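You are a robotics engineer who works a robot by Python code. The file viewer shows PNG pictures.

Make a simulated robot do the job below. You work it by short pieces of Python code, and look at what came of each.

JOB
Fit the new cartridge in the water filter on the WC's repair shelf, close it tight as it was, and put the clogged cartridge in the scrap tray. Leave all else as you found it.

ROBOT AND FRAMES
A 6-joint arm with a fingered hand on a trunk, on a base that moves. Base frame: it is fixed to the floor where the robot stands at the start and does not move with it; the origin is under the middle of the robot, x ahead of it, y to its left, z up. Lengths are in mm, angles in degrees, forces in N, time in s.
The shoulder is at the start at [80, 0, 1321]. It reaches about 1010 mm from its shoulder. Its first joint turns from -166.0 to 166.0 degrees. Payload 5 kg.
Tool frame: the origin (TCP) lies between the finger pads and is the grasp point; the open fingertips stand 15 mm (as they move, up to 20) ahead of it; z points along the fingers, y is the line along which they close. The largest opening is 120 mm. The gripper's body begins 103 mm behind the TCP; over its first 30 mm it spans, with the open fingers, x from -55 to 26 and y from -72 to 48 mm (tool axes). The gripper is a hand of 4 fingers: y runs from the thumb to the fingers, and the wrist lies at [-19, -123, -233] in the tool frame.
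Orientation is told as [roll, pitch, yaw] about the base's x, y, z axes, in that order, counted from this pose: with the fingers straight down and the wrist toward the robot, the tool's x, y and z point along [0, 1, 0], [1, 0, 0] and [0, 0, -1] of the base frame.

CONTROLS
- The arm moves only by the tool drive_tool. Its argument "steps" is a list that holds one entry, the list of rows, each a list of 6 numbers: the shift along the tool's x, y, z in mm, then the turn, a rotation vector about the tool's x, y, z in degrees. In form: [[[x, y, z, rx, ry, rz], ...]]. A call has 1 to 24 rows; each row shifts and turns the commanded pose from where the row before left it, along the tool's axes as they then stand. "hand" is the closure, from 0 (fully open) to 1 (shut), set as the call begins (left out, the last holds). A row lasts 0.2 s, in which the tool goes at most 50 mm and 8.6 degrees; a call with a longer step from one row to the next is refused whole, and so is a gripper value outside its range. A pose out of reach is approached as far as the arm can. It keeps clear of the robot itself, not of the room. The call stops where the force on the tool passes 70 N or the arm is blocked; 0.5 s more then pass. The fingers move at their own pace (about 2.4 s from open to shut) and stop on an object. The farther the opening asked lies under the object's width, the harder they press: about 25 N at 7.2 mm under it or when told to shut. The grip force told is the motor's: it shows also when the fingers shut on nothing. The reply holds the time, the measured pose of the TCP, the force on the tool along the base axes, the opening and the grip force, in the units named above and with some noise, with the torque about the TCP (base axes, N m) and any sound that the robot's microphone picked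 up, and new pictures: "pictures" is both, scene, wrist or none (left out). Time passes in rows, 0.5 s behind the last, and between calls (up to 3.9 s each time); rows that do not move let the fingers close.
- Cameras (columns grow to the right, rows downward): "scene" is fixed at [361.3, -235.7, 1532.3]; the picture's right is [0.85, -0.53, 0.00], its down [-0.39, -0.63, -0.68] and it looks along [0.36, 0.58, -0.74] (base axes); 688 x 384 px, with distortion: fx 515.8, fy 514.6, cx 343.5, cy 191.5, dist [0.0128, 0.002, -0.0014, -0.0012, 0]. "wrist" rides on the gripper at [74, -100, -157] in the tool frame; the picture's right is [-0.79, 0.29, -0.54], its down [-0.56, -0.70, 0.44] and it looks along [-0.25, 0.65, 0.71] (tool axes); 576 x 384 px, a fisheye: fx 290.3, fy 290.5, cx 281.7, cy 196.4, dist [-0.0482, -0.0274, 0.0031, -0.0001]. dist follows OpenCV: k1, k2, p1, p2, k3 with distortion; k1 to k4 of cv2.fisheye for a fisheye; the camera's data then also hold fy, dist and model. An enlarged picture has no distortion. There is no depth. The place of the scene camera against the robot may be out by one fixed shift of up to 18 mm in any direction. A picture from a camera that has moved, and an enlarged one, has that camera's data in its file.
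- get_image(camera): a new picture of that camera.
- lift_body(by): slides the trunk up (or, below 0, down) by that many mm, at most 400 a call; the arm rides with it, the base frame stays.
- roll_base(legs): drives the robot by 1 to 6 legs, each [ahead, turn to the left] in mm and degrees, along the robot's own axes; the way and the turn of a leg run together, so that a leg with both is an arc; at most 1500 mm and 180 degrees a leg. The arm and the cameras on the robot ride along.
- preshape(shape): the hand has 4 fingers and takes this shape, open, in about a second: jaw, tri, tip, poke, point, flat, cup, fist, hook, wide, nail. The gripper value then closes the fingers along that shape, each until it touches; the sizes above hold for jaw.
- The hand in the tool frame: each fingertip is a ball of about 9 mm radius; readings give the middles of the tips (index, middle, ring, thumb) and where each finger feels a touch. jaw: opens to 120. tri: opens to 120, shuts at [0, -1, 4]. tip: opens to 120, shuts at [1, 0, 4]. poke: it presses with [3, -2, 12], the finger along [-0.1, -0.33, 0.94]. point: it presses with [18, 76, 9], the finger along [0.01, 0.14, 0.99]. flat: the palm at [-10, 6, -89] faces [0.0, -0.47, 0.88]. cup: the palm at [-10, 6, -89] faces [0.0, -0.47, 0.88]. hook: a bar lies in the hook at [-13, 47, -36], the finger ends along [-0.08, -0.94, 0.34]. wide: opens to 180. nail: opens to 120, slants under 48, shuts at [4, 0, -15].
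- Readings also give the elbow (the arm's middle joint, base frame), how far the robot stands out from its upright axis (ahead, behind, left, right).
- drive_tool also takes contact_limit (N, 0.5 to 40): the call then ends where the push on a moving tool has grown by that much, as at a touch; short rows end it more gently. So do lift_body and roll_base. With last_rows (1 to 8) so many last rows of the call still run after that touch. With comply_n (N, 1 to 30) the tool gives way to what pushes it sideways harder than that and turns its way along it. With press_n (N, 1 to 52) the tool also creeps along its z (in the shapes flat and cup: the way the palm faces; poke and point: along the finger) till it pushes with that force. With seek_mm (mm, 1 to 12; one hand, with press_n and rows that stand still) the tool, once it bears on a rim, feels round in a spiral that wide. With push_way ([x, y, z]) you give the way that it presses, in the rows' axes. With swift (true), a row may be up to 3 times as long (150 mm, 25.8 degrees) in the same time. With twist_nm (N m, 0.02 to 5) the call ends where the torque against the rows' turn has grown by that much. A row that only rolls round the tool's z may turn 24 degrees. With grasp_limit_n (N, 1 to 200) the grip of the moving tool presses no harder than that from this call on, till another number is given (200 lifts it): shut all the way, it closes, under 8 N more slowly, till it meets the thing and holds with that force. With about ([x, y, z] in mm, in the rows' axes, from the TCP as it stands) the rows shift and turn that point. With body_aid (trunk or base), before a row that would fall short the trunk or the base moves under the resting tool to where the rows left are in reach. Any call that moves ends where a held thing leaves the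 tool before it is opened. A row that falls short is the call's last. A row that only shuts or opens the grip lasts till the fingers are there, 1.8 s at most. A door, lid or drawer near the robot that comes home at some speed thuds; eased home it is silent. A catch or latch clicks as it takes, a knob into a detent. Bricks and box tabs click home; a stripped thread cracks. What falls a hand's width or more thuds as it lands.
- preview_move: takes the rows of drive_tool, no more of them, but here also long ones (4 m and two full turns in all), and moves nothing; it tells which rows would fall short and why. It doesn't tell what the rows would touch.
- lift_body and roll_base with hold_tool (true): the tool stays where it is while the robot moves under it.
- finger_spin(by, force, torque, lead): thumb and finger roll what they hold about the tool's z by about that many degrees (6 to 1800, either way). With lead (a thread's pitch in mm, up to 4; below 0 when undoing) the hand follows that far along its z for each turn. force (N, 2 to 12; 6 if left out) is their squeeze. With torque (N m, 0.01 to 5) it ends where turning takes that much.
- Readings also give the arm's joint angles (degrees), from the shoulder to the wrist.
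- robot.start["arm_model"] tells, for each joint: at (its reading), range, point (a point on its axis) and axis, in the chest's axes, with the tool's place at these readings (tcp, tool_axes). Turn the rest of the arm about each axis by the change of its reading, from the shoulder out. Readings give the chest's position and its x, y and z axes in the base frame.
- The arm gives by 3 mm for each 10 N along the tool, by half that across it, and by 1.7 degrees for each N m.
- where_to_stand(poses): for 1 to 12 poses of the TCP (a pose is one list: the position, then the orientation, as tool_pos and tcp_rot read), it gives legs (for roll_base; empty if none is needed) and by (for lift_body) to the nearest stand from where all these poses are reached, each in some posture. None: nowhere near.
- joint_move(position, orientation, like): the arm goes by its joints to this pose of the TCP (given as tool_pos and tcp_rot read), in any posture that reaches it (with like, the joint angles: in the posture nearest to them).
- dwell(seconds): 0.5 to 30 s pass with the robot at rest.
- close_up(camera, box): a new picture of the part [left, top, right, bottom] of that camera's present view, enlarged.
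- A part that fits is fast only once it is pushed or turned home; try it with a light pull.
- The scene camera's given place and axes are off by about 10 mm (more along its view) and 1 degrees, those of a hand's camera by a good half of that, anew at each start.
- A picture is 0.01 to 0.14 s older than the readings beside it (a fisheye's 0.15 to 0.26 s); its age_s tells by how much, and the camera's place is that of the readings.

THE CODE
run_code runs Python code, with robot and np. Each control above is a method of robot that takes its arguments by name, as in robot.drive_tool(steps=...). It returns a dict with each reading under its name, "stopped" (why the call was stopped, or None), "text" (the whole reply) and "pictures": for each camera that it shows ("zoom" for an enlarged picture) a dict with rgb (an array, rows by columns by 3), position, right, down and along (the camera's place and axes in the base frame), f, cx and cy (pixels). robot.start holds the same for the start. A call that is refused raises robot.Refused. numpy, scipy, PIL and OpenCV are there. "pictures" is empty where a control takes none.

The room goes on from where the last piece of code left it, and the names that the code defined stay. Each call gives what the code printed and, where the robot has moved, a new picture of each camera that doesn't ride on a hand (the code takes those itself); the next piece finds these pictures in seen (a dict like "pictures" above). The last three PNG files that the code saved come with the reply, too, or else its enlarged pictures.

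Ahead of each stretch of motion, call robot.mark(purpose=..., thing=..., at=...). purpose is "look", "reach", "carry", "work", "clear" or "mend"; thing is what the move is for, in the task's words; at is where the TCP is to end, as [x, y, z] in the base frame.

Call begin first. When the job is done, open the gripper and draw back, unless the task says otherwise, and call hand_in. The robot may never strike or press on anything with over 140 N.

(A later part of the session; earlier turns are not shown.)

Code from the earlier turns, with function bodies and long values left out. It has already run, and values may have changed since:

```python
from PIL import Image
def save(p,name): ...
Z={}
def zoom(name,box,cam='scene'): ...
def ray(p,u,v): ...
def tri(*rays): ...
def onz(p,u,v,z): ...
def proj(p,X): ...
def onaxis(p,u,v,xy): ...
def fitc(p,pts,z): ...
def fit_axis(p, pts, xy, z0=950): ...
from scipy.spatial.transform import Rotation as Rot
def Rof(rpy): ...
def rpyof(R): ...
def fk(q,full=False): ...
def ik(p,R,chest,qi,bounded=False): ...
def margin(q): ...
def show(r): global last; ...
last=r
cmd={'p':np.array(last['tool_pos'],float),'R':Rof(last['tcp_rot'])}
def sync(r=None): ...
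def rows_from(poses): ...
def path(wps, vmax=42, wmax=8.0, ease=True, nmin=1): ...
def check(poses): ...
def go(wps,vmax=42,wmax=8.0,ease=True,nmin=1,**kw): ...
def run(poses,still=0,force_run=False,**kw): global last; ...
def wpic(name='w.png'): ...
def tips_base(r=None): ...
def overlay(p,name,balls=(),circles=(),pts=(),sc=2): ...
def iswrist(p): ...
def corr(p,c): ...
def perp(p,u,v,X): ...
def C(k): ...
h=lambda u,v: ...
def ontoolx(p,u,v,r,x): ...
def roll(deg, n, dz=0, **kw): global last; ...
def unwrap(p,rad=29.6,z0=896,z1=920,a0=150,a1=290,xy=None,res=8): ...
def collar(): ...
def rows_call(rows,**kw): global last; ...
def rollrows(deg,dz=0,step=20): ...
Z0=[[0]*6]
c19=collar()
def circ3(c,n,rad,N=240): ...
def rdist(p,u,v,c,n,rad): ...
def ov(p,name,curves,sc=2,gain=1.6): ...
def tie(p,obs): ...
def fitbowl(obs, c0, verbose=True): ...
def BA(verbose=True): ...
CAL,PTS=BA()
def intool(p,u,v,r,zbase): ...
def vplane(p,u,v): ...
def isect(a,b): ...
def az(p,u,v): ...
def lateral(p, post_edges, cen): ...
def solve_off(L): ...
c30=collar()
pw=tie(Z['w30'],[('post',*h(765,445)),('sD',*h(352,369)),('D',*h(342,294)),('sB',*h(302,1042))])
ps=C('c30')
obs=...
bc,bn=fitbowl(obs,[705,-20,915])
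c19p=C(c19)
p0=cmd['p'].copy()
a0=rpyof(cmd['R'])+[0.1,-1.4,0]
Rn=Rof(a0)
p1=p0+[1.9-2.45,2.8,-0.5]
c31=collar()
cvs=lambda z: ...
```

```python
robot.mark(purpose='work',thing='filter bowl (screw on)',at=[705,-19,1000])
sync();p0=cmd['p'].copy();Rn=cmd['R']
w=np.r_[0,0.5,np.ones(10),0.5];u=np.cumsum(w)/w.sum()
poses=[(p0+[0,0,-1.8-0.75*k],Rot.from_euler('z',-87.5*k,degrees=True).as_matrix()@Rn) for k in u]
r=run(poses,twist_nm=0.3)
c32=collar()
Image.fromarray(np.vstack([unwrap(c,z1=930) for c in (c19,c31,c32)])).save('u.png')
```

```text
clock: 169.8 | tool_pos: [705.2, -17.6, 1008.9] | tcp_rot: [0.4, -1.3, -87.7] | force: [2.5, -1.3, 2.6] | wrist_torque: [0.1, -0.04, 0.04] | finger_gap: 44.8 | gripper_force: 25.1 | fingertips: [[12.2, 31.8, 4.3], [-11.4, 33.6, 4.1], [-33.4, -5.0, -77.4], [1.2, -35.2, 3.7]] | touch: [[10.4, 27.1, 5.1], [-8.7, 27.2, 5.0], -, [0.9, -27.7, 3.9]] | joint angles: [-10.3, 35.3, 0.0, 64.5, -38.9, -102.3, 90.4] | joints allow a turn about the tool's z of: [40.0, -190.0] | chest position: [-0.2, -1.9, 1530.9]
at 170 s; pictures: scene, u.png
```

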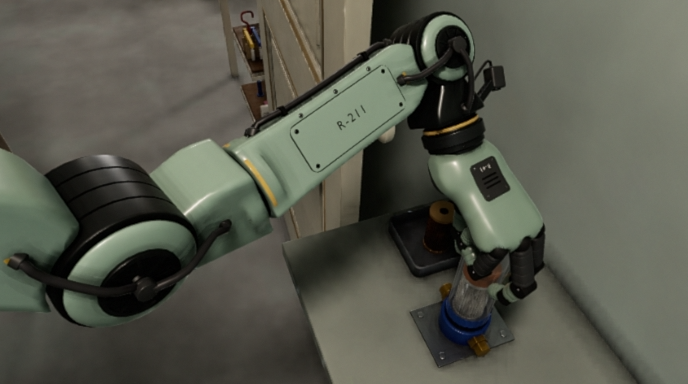

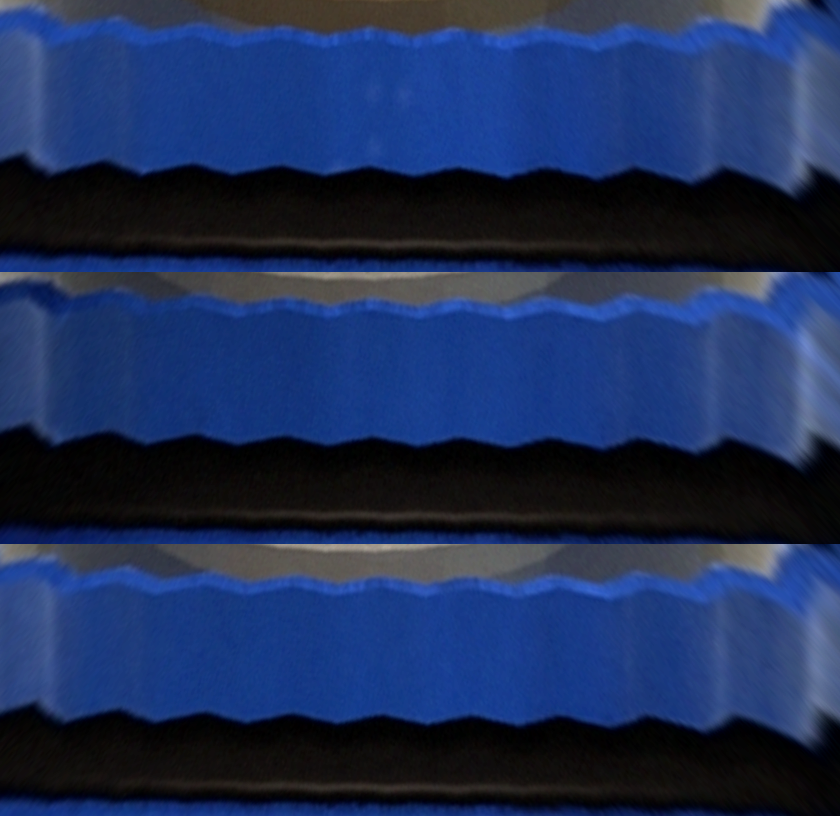

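```python
def windback(z,yaw1=87.3):
    sync();y0=rpyof(cmd['R'])[2]
    first=rows_from([(np.array([705.1,-18.8,z]),Rof([0,0,y0+4]))])
    return rows_call(Z0+first+rollrows(yaw1-y0-4),hand=0.37)
cs=[]
r=windback(1007.0)
r=rows_call(Z0*2,hand=1.0)
r=rows_call(rollrows(-175,dz=-1.6,step=18),twist_nm=0.3);cs.append(collar())
assert not r['stopped']
r=rows_call(Z0+rollrows(175),hand=0.37)
r=rows_call(Z0*2,hand=1.0)
r=rows_call(rollrows(-175,dz=-1.5,step=18),twist_nm=0.3);cs.append(collar())
Image.fromarray(np.vstack([unwrap(c,z1=930) for c in (c32,*cs)])).save('u.png')
```

```text
clock: 174.2 | tool_pos: [703.4, -19.1, 1007.6] | tcp_rot: [0.1, -0.2, 87.4] | force: [0.3, -0.5, 0.5] | wrist_torque: [0.01, -0.03, 0.03] | finger_gap: 76.5 | gripper_force: 0.0 | fingertips: [[11.6, 47.4, 4.8], [-11.0, 47.6, 4.2], [-32.4, -8.3, -66.6], [-0.1, -47.6, 4.0]]
clock: 175.8 | tool_pos: [704.6, -18.5, 1006.3] | tcp_rot: [0.2, -0.2, 87.4] | force: [-0.4, -0.4, -0.3] | mean force: [-0.04, 0.47, 0.08] | wrist_torque: [-0.02, 0.03, -0.04] | finger_gap: 49.1 | gripper_force: 25.2 | fingertips: [[11.2, 30.9, 4.6], [-9.9, 33.5, 4.1], [-32.4, -8.1, -68.9], [0.1, -35.4, 3.0]] | touch: [[8.7, 25.8, 5.7], [-8.6, 27.3, 4.1], -, [-0.2, -29.2, 2.7]]
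clock: 178.8 | tool_pos: [705.4, -19.4, 1005.1] | tcp_rot: [0.2, -0.3, -87.9] | force: [5.0, -0.4, 1.4] | wrist_torque: [-0.07, -0.02, 0.06] | finger_gap: 45.6 | gripper_force: 25.3 | fingertips: [[12.0, 31.9, 5.4], [-11.6, 33.1, 4.8], [-33.0, -5.1, -78.2], [1.5, -35.3, 3.3]] | touch: [[9.9, 26.1, 5.8], [-8.9, 27.4, 4.4], -, [2.3, -29.0, 2.8]]
clock: 183.4 | tool_pos: [702.5, -18.5, 1006.1] | tcp_rot: [-0.1, -0.2, 87.5] | force: [-0.1, 1.4, -0.8] | wrist_torque: [0.0, 0.0, -0.01] | finger_gap: 76.1 | gripper_force: 0.1 | fingertips: [[11.8, 46.7, 5.3], [-11.1, 47.2, 4.8], [-32.9, -9.0, -65.5], [0.4, -48.7, 4.1]]
clock: 185.1 | tool_pos: [703.2, -18.7, 1005.5] | tcp_rot: [0.0, -0.2, 87.4] | force: [0.7, 1.9, 1.0] | mean force: [-0.12, 0.62, -0.08] | wrist_torque: [0.01, 0.0, 0.08] | finger_gap: 48.6 | gripper_force: 24.6 | fingertips: [[11.4, 31.5, 4.4], [-11.5, 33.3, 4.4], [-33.1, -8.6, -70.2], [-0.6, -35.6, 3.2]] | touch: [[8.1, 26.6, 4.3], [-10.3, 27.7, 3.8], -, [0.6, -29.3, 3.5]]
clock: 188.0 | tool_pos: [706.1, -18.9, 1004.1] | tcp_rot: [0.2, -0.2, -87.7] | force: [7.0, 0.7, -0.5] | wrist_torque: [-0.08, -0.03, 0.05] | finger_gap: 45.5 | gripper_force: 24.9 | fingertips: [[11.9, 31.6, 5.6], [-10.5, 33.5, 5.4], [-32.7, -4.9, -77.7], [0.4, -35.1, 2.9]] | touch: [[8.7, 27.4, 5.8], [-9.4, 27.4, 5.4], -, [2.6, -28.9, 2.9]]
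at 188 s; pictures: scene, u.png
```

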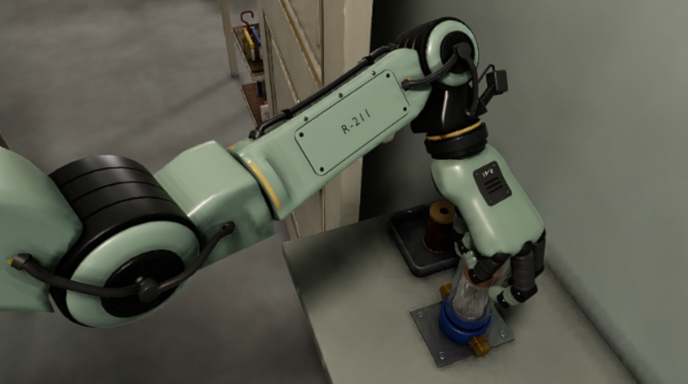

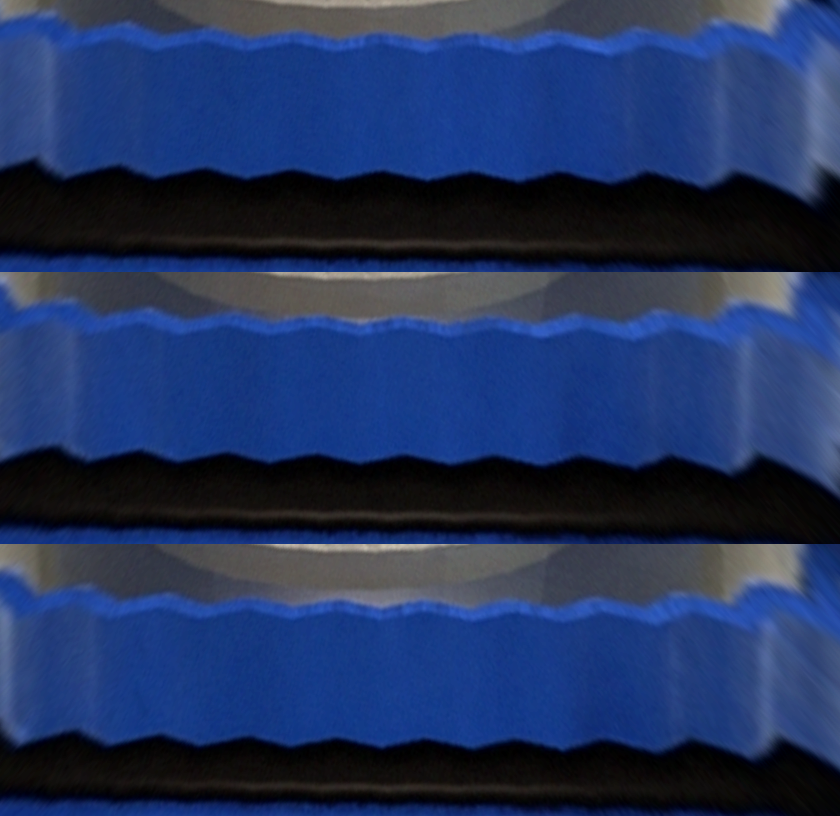

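```python
cs=[]
for k in range(3):
    rw=rollrows(175)
    if k==0: rw[0][0]=1.5
    r=rows_call(Z0+rw,hand=0.37)
    r=rows_call(Z0*2,hand=1.0)
    r=rows_call(rollrows(-175,dz=-1.5,step=18),twist_nm=0.3);cs.append(collar())
    if r['stopped']: break
Image.fromarray(np.vstack([unwrap(c,z1=924) for c in (*cs,Z['collar0'])])).save('u.png')
```

```text
clock: 192.5 | tool_pos: [705.6, -18.9, 1003.8] | tcp_rot: [0.0, -0.1, 87.4] | force: [0.4, 0.6, 0.4] | wrist_torque: [0.0, 0.03, -0.02] | finger_gap: 76.9 | gripper_force: 0.1 | fingertips: [[10.6, 47.2, 5.2], [-11.4, 46.6, 5.1], [-33.8, -8.9, -66.4], [-0.4, -48.1, 4.7]]
clock: 194.2 | tool_pos: [705.4, -18.5, 1003.0] | tcp_rot: [0.0, -0.2, 87.4] | force: [-0.1, 1.1, -0.2] | mean force: [0.12, 0.65, 0.2] | wrist_torque: [0.0, 0.01, 0.04] | finger_gap: 48.8 | gripper_force: 25.0 | fingertips: [[10.7, 32.3, 4.5], [-12.7, 31.9, 4.2], [-32.8, -8.7, -67.7], [-0.6, -37.9, 2.7]] | touch: [[10.7, 26.5, 5.2], [-10.7, 25.7, 4.8], -, [1.5, -30.4, 3.3]]
clock: 197.0 | tool_pos: [705.9, -19.9, 1001.3] | tcp_rot: [0.1, -0.3, -87.4] | force: [1.5, -2.0, 2.4] | wrist_torque: [-0.01, 0.0, 0.0] | finger_gap: 46.3 | gripper_force: 24.6 | fingertips: [[10.7, 32.3, 4.5], [-12.1, 30.9, 3.8], [-33.2, -4.6, -77.9], [-0.7, -37.0, 3.4]] | touch: [[10.4, 26.0, 5.1], [-9.7, 26.5, 4.5], -, [-0.3, -29.8, 3.0]]
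clock: 201.2 | tool_pos: [705.4, -17.9, 1000.2] | tcp_rot: [-0.1, -0.2, 87.3] | force: [0.1, -0.5, 0.3] | wrist_torque: [-0.01, -0.01, 0.0] | finger_gap: 75.4 | gripper_force: 0.3 | fingertips: [[11.6, 47.0, 4.9], [-12.1, 47.2, 5.2], [-32.4, -8.6, -65.7], [0.1, -47.5, 2.9]]
clock: 203.4 | tool_pos: [705.8, -18.0, 1000.4] | tcp_rot: [-0.1, -0.3, 87.5] | force: [-0.2, 0.7, 0.3] | mean force: [-0.1, 0.23, 0.05] | wrist_torque: [0.02, -0.01, -0.06] | finger_gap: 46.3 | gripper_force: 25.5 | fingertips: [[11.5, 31.9, 5.0], [-11.3, 33.2, 5.2], [-33.0, -7.4, -75.0], [-0.7, -35.3, 2.6]] | touch: [[10.1, 26.2, 5.3], [-10.7, 27.2, 4.8], -, [-0.5, -29.1, 3.1]]
clock: 206.2 | tool_pos: [705.3, -19.2, 999.2] | tcp_rot: [0.2, -0.1, -87.9] | force: [1.0, -1.0, 3.4] | wrist_torque: [-0.04, -0.01, 0.02] | finger_gap: 45.6 | gripper_force: 24.8 | fingertips: [[11.5, 31.9, 5.0], [-11.0, 31.5, 5.0], [-32.6, -5.2, -78.8], [-0.7, -35.3, 2.6]] | touch: [[9.6, 25.9, 4.9], [-9.8, 25.3, 3.9], -, [-1.4, -28.3, 3.0]]
clock: 210.4 | tool_pos: [705.8, -17.7, 997.9] | tcp_rot: [0.1, -0.1, 87.5] | force: [0.5, -0.9, 0.4] | wrist_torque: [0.02, 0.04, 0.0] | finger_gap: 76.2 | gripper_force: 0.1 | fingertips: [[10.7, 46.4, 4.9], [-10.9, 47.0, 5.3], [-32.7, -8.2, -65.7], [0.2, -47.6, 4.2]]
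clock: 212.1 | tool_pos: [705.7, -17.2, 997.1] | tcp_rot: [0.1, -0.1, 87.1] | force: [0.0, 0.7, 0.3] | mean force: [-0.08, 0.21, 0.17] | wrist_torque: [-0.02, -0.03, -0.03] | finger_gap: 48.5 | gripper_force: 25.2 | fingertips: [[10.6, 31.8, 4.9], [-11.2, 32.9, 4.2], [-33.4, -7.9, -69.7], [-0.5, -36.1, 3.2]] | touch: [[8.8, 26.3, 5.2], [-8.6, 26.7, 3.9], -, [0.5, -29.8, 3.1]]
clock: 215.0 | tool_pos: [705.0, -18.0, 996.1] | tcp_rot: [0.2, -0.2, -88.0] | force: [0.3, -1.8, 0.3] | wrist_torque: [-0.03, -0.06, 0.06] | finger_gap: 45.6 | gripper_force: 24.8 | fingertips: [[12.2, 31.3, 5.2], [-11.2, 32.3, 4.8], [-32.7, -5.2, -78.0], [-0.6, -35.2, 2.9]] | touch: [[9.0, 25.7, 5.2], [-9.7, 26.8, 3.7], -, [-1.7, -28.6, 3.2]]
at 215 s; pictures: scene, u.png
```

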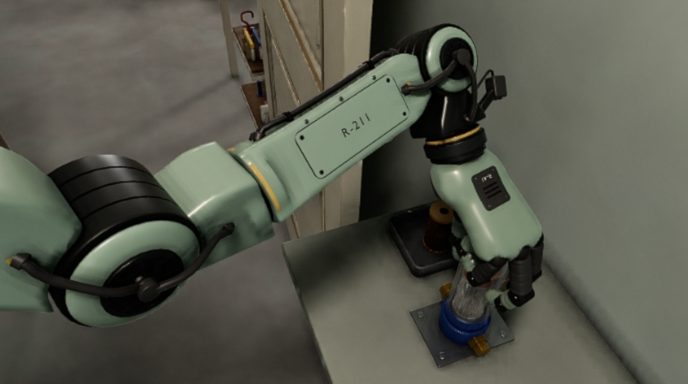

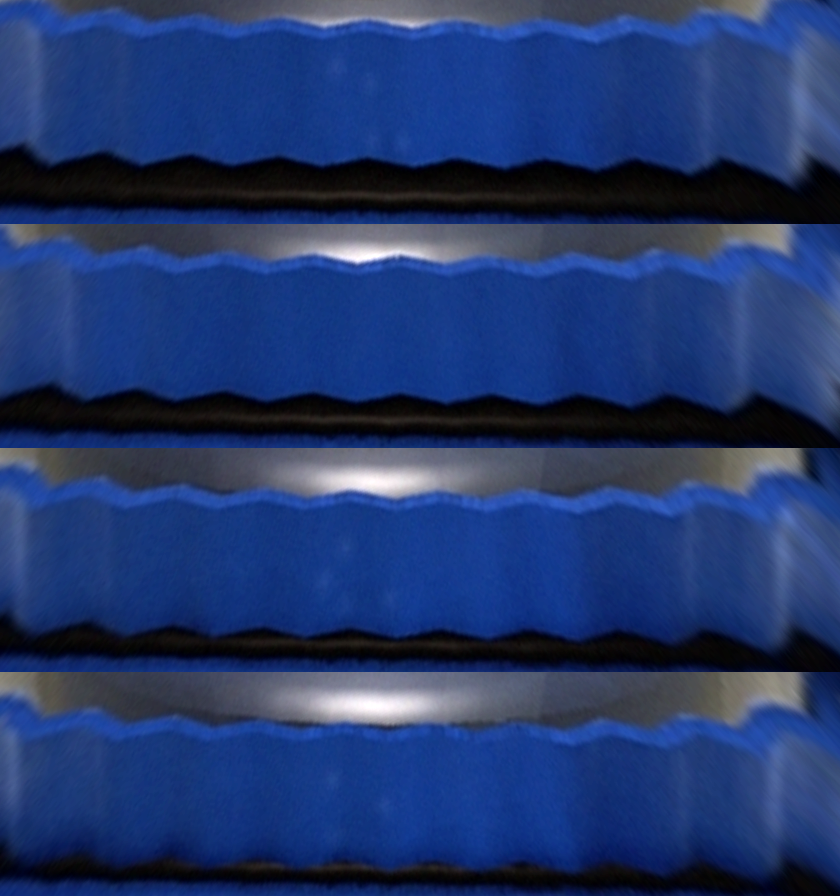

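```python
r=rows_call(Z0+rollrows(175,dz=2),hand=0.37)
r=rows_call(Z0*2,hand=1.0)
r=rows_call(rollrows(-85,dz=-0.7,step=18),twist_nm=0.25);cA=collar()
if not r['stopped']:
    r=rows_call([[0,0,0.025,0,0,3]]*20,twist_nm=0.35)
cB=collar()
Image.fromarray(np.vstack([unwrap(c,z1=924) for c in (cA,cB,Z['collar0'])])).save('u.png')
```

```text
clock: 219.2 | tool_pos: [706.7, -18.6, 997.6] | tcp_rot: [-0.1, 0.0, 87.4] | force: [0.6, 0.3, -0.2] | wrist_torque: [-0.01, -0.02, 0.0] | finger_gap: 76.3 | gripper_force: 0.1 | fingertips: [[12.1, 46.9, 5.4], [-12.6, 46.9, 5.2], [-32.7, -7.9, -65.8], [0.3, -48.1, 3.9]]
clock: 221.3 | tool_pos: [706.8, -18.4, 997.2] | tcp_rot: [-0.1, -0.2, 87.3] | force: [1.1, 0.8, -0.2] | mean force: [0.04, 0.26, -0.06] | wrist_torque: [0.06, 0.05, 0.04] | finger_gap: 46.3 | gripper_force: 25.0 | fingertips: [[12.3, 32.7, 5.3], [-12.0, 32.3, 4.7], [-32.5, -6.6, -73.9], [-0.2, -34.9, 4.6]] | touch: [[8.9, 27.2, 5.4], [-8.7, 26.6, 5.5], -, [-0.1, -28.5, 4.0]]
clock: 223.2 | tool_pos: [706.1, -19.2, 997.5] | tcp_rot: [0.1, 0.0, 2.3] | force: [-0.3, -0.6, 0.0] | wrist_torque: [0.05, -0.02, 0.08] | finger_gap: 45.7 | gripper_force: 24.9 | fingertips: [[11.9, 32.0, 5.2], [-10.9, 31.4, 4.4], [-32.7, -4.3, -78.3], [-0.2, -34.9, 4.6]] | touch: [[9.1, 26.6, 4.7], [-9.2, 25.7, 4.3], -, [1.0, -28.5, 4.2]]
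clock: 226.9 | tool_pos: [706.2, -19.5, 997.2] | tcp_rot: [-0.1, -0.2, -29.2] | force: [-1.5, -2.5, 0.0] | wrist_torque: [0.01, -0.05, 0.29] | finger_gap: 44.5 | gripper_force: 24.8 | fingertips: [[11.9, 32.0, 5.2], [-10.9, 31.4, 4.4], [-32.7, -4.3, -78.3], [-0.3, -36.3, 2.5]] | touch: [[8.7, 26.5, 5.5], [-9.8, 25.7, 4.9], -, [0.9, -29.5, 3.5]] | stopped in row 12: the torque grew by the amount asked; the commanded pose is now the measured one
at 227 s; pictures: scene, u.png
```

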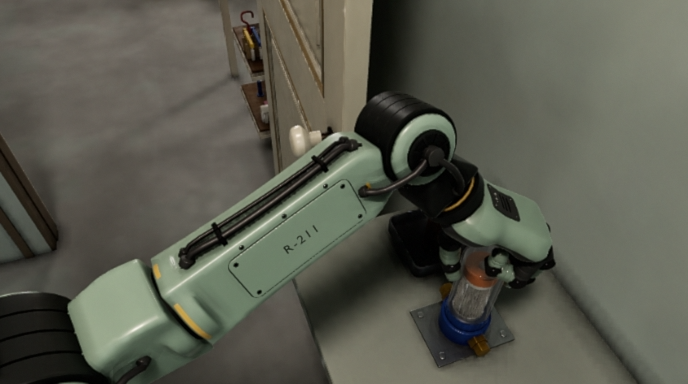

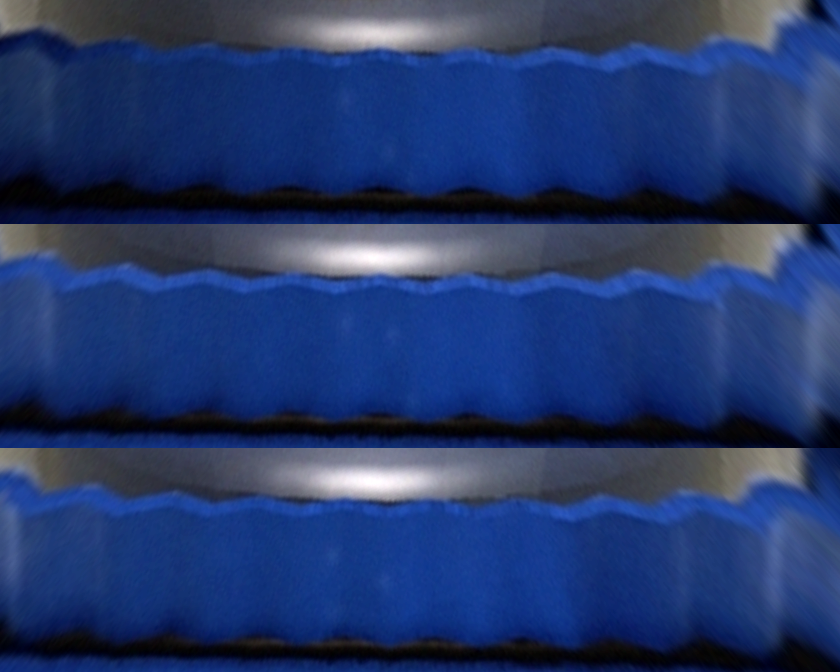

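```python
cs=[cB]
for k in range(3):
    r=rows_call([[0,0,0.0,0,0,2]]*2,twist_nm=0.4);cs.append(collar())
    if r['wrist_torque'][2]>0.55: break
Image.fromarray(np.vstack([unwrap(c,z1=920,z0=897) for c in (*cs,Z['collar0'])])).save('u.png')
```

```text
clock: 227.6 | tool_pos: [706.2, -19.4, 997.2] | tcp_rot: [0.1, -0.1, -33.2] | force: [-0.2, -0.9, 0.6] | wrist_torque: [-0.03, -0.08, 0.42] | finger_gap: 44.5 | gripper_force: 24.8 | fingertips: [[11.9, 32.0, 5.2], [-10.9, 31.4, 4.4], [-32.7, -4.3, -78.3], [-0.3, -36.3, 2.5]] | touch: [[8.8, 26.9, 4.9], [-9.4, 26.3, 4.7], -, [-0.4, -29.2, 2.5]]
clock: 228.5 | tool_pos: [706.5, -17.8, 996.1] | tcp_rot: [0.3, -0.2, -36.8] | force: [0.8, -2.1, 0.0] | wrist_torque: [-0.01, -0.04, 0.68] | finger_gap: 43.9 | gripper_force: 24.4 | fingertips: [[11.9, 32.0, 5.2], [-10.9, 31.4, 4.4], [-32.7, -4.3, -78.3], [-1.9, -36.3, 2.4]] | touch: [[8.9, 27.1, 5.2], [-9.4, 25.9, 4.6], -, [-1.3, -29.4, 2.7]]
at 228 s; pictures: scene, u.png
```

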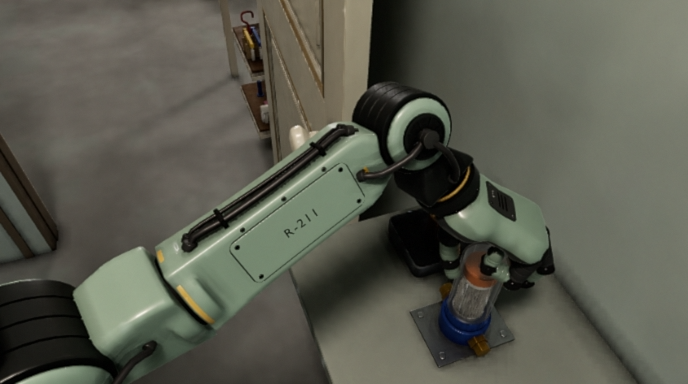

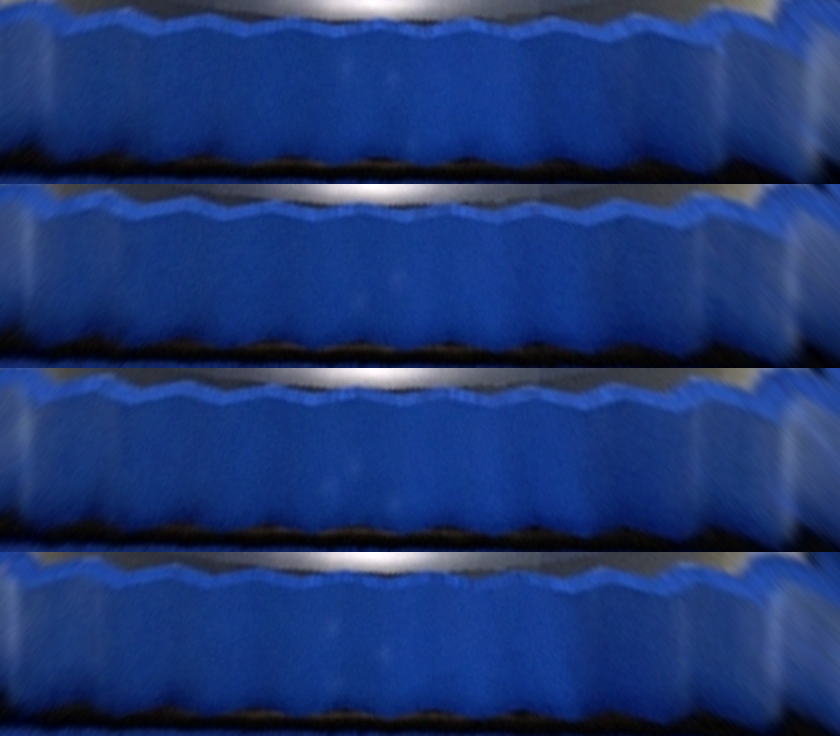

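```python
robot.mark(purpose='clear',thing='filter bowl',at=[590,0,1130])
r=rows_call(Z0,hand=0.33)
sync();p0=cmd['p'].copy();a0=rpyof(cmd['R'])
r=go([(p0+[0,0,50],a0),((670,-12,1100),(0,0,-36)),((590,0,1125),(0,0,-30))],vmax=30,hand=0.0,still=2)
cF=collar()
Image.fromarray(np.vstack([unwrap(c,z1=920,z0=897) for c in (cs[-1],cF,Z['collar0'])])).save('u.png')
zoom('final',[380,190,540,375]);WF=wpic()
```

```text
clock: 230.2 | tool_pos: [706.4, -18.1, 998.0] | tcp_rot: [0.2, 0.1, -37.9] | force: [-0.6, -0.4, 0.0] | mean force: [0.24, -0.28, 0.18] | wrist_torque: [-0.01, 0.0, -0.03] | finger_gap: 79.7 | gripper_force: 0.1 | fingertips: [[10.3, 49.4, 4.5], [-11.0, 48.5, 4.8], [-33.5, -8.5, -65.9], [-0.2, -51.8, 3.3]]
clock: 232.4 | tool_pos: [591.0, -2.1, 1123.1] | tcp_rot: [-0.2, 0.0, -29.9] | force: [0.6, -0.3, 0.9] | mean force: [-0.57, 0.05, -0.1] | wrist_torque: [0.0, 0.0, -0.04] | finger_gap: 114.0 | gripper_force: 0.1 | fingertips: [[11.4, 65.3, 5.4], [-13.0, 69.3, 5.0], [-32.5, -8.1, -64.5], [0.2, -68.6, 1.3]] | joint angles: [-6.3, 13.0, 0.0, 122.2, -21.6, -102.9, 25.1] | joints allow a turn about the tool's z of: [30.0, -90.0] | chest position: [1.1, -0.1, 1530.1]
final (382, 688, 3) {'position': array([ 361.3, -235.7, 1532.3]), 'right': array([ 0.9, -0.5,  0. ]), 'down': array([-0.4, -0.6, -0.7]), 'along': array([ 0.4,  0.6, -0.7]), 'f': 1063.4, 'cx': 103.8, 'cy': 2.9, 'age_s': 0.024}
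at 233 s; pictures: scene, u.png, final.png, w.png
```

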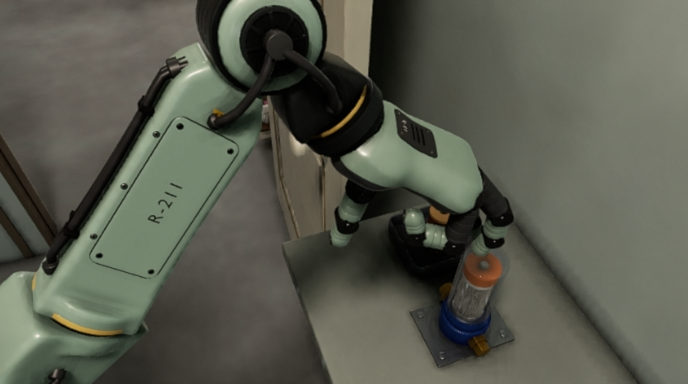

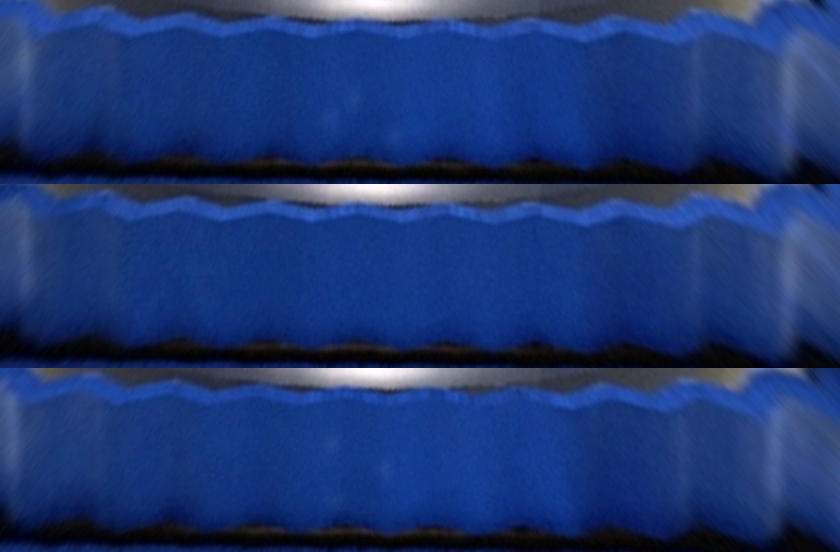

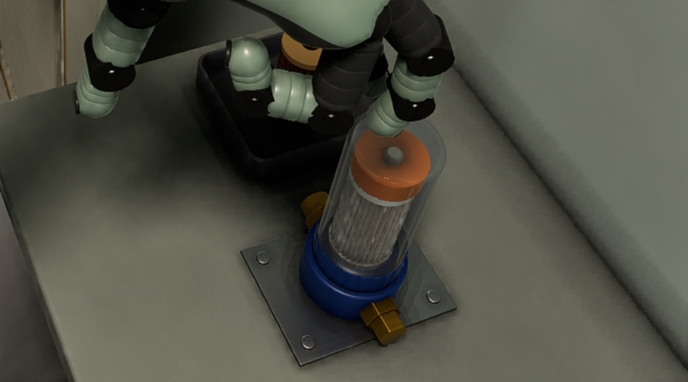

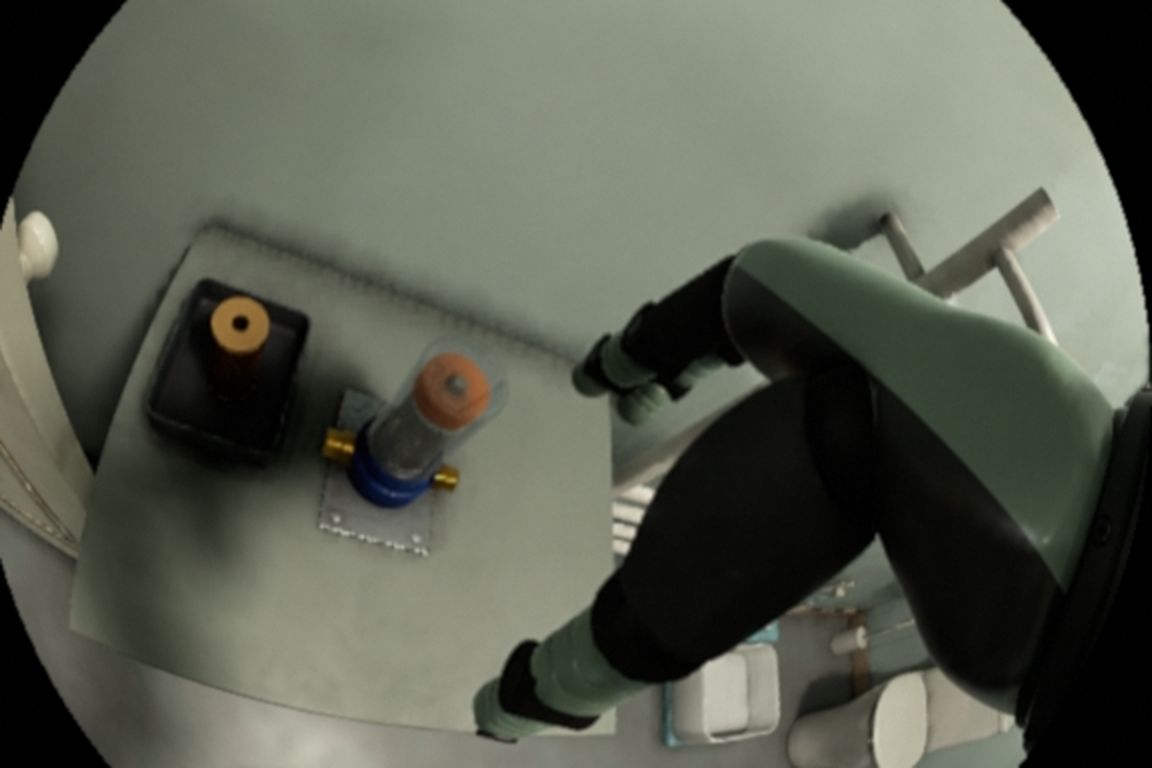

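Request:
hand_in()

```text
Handed in.
```

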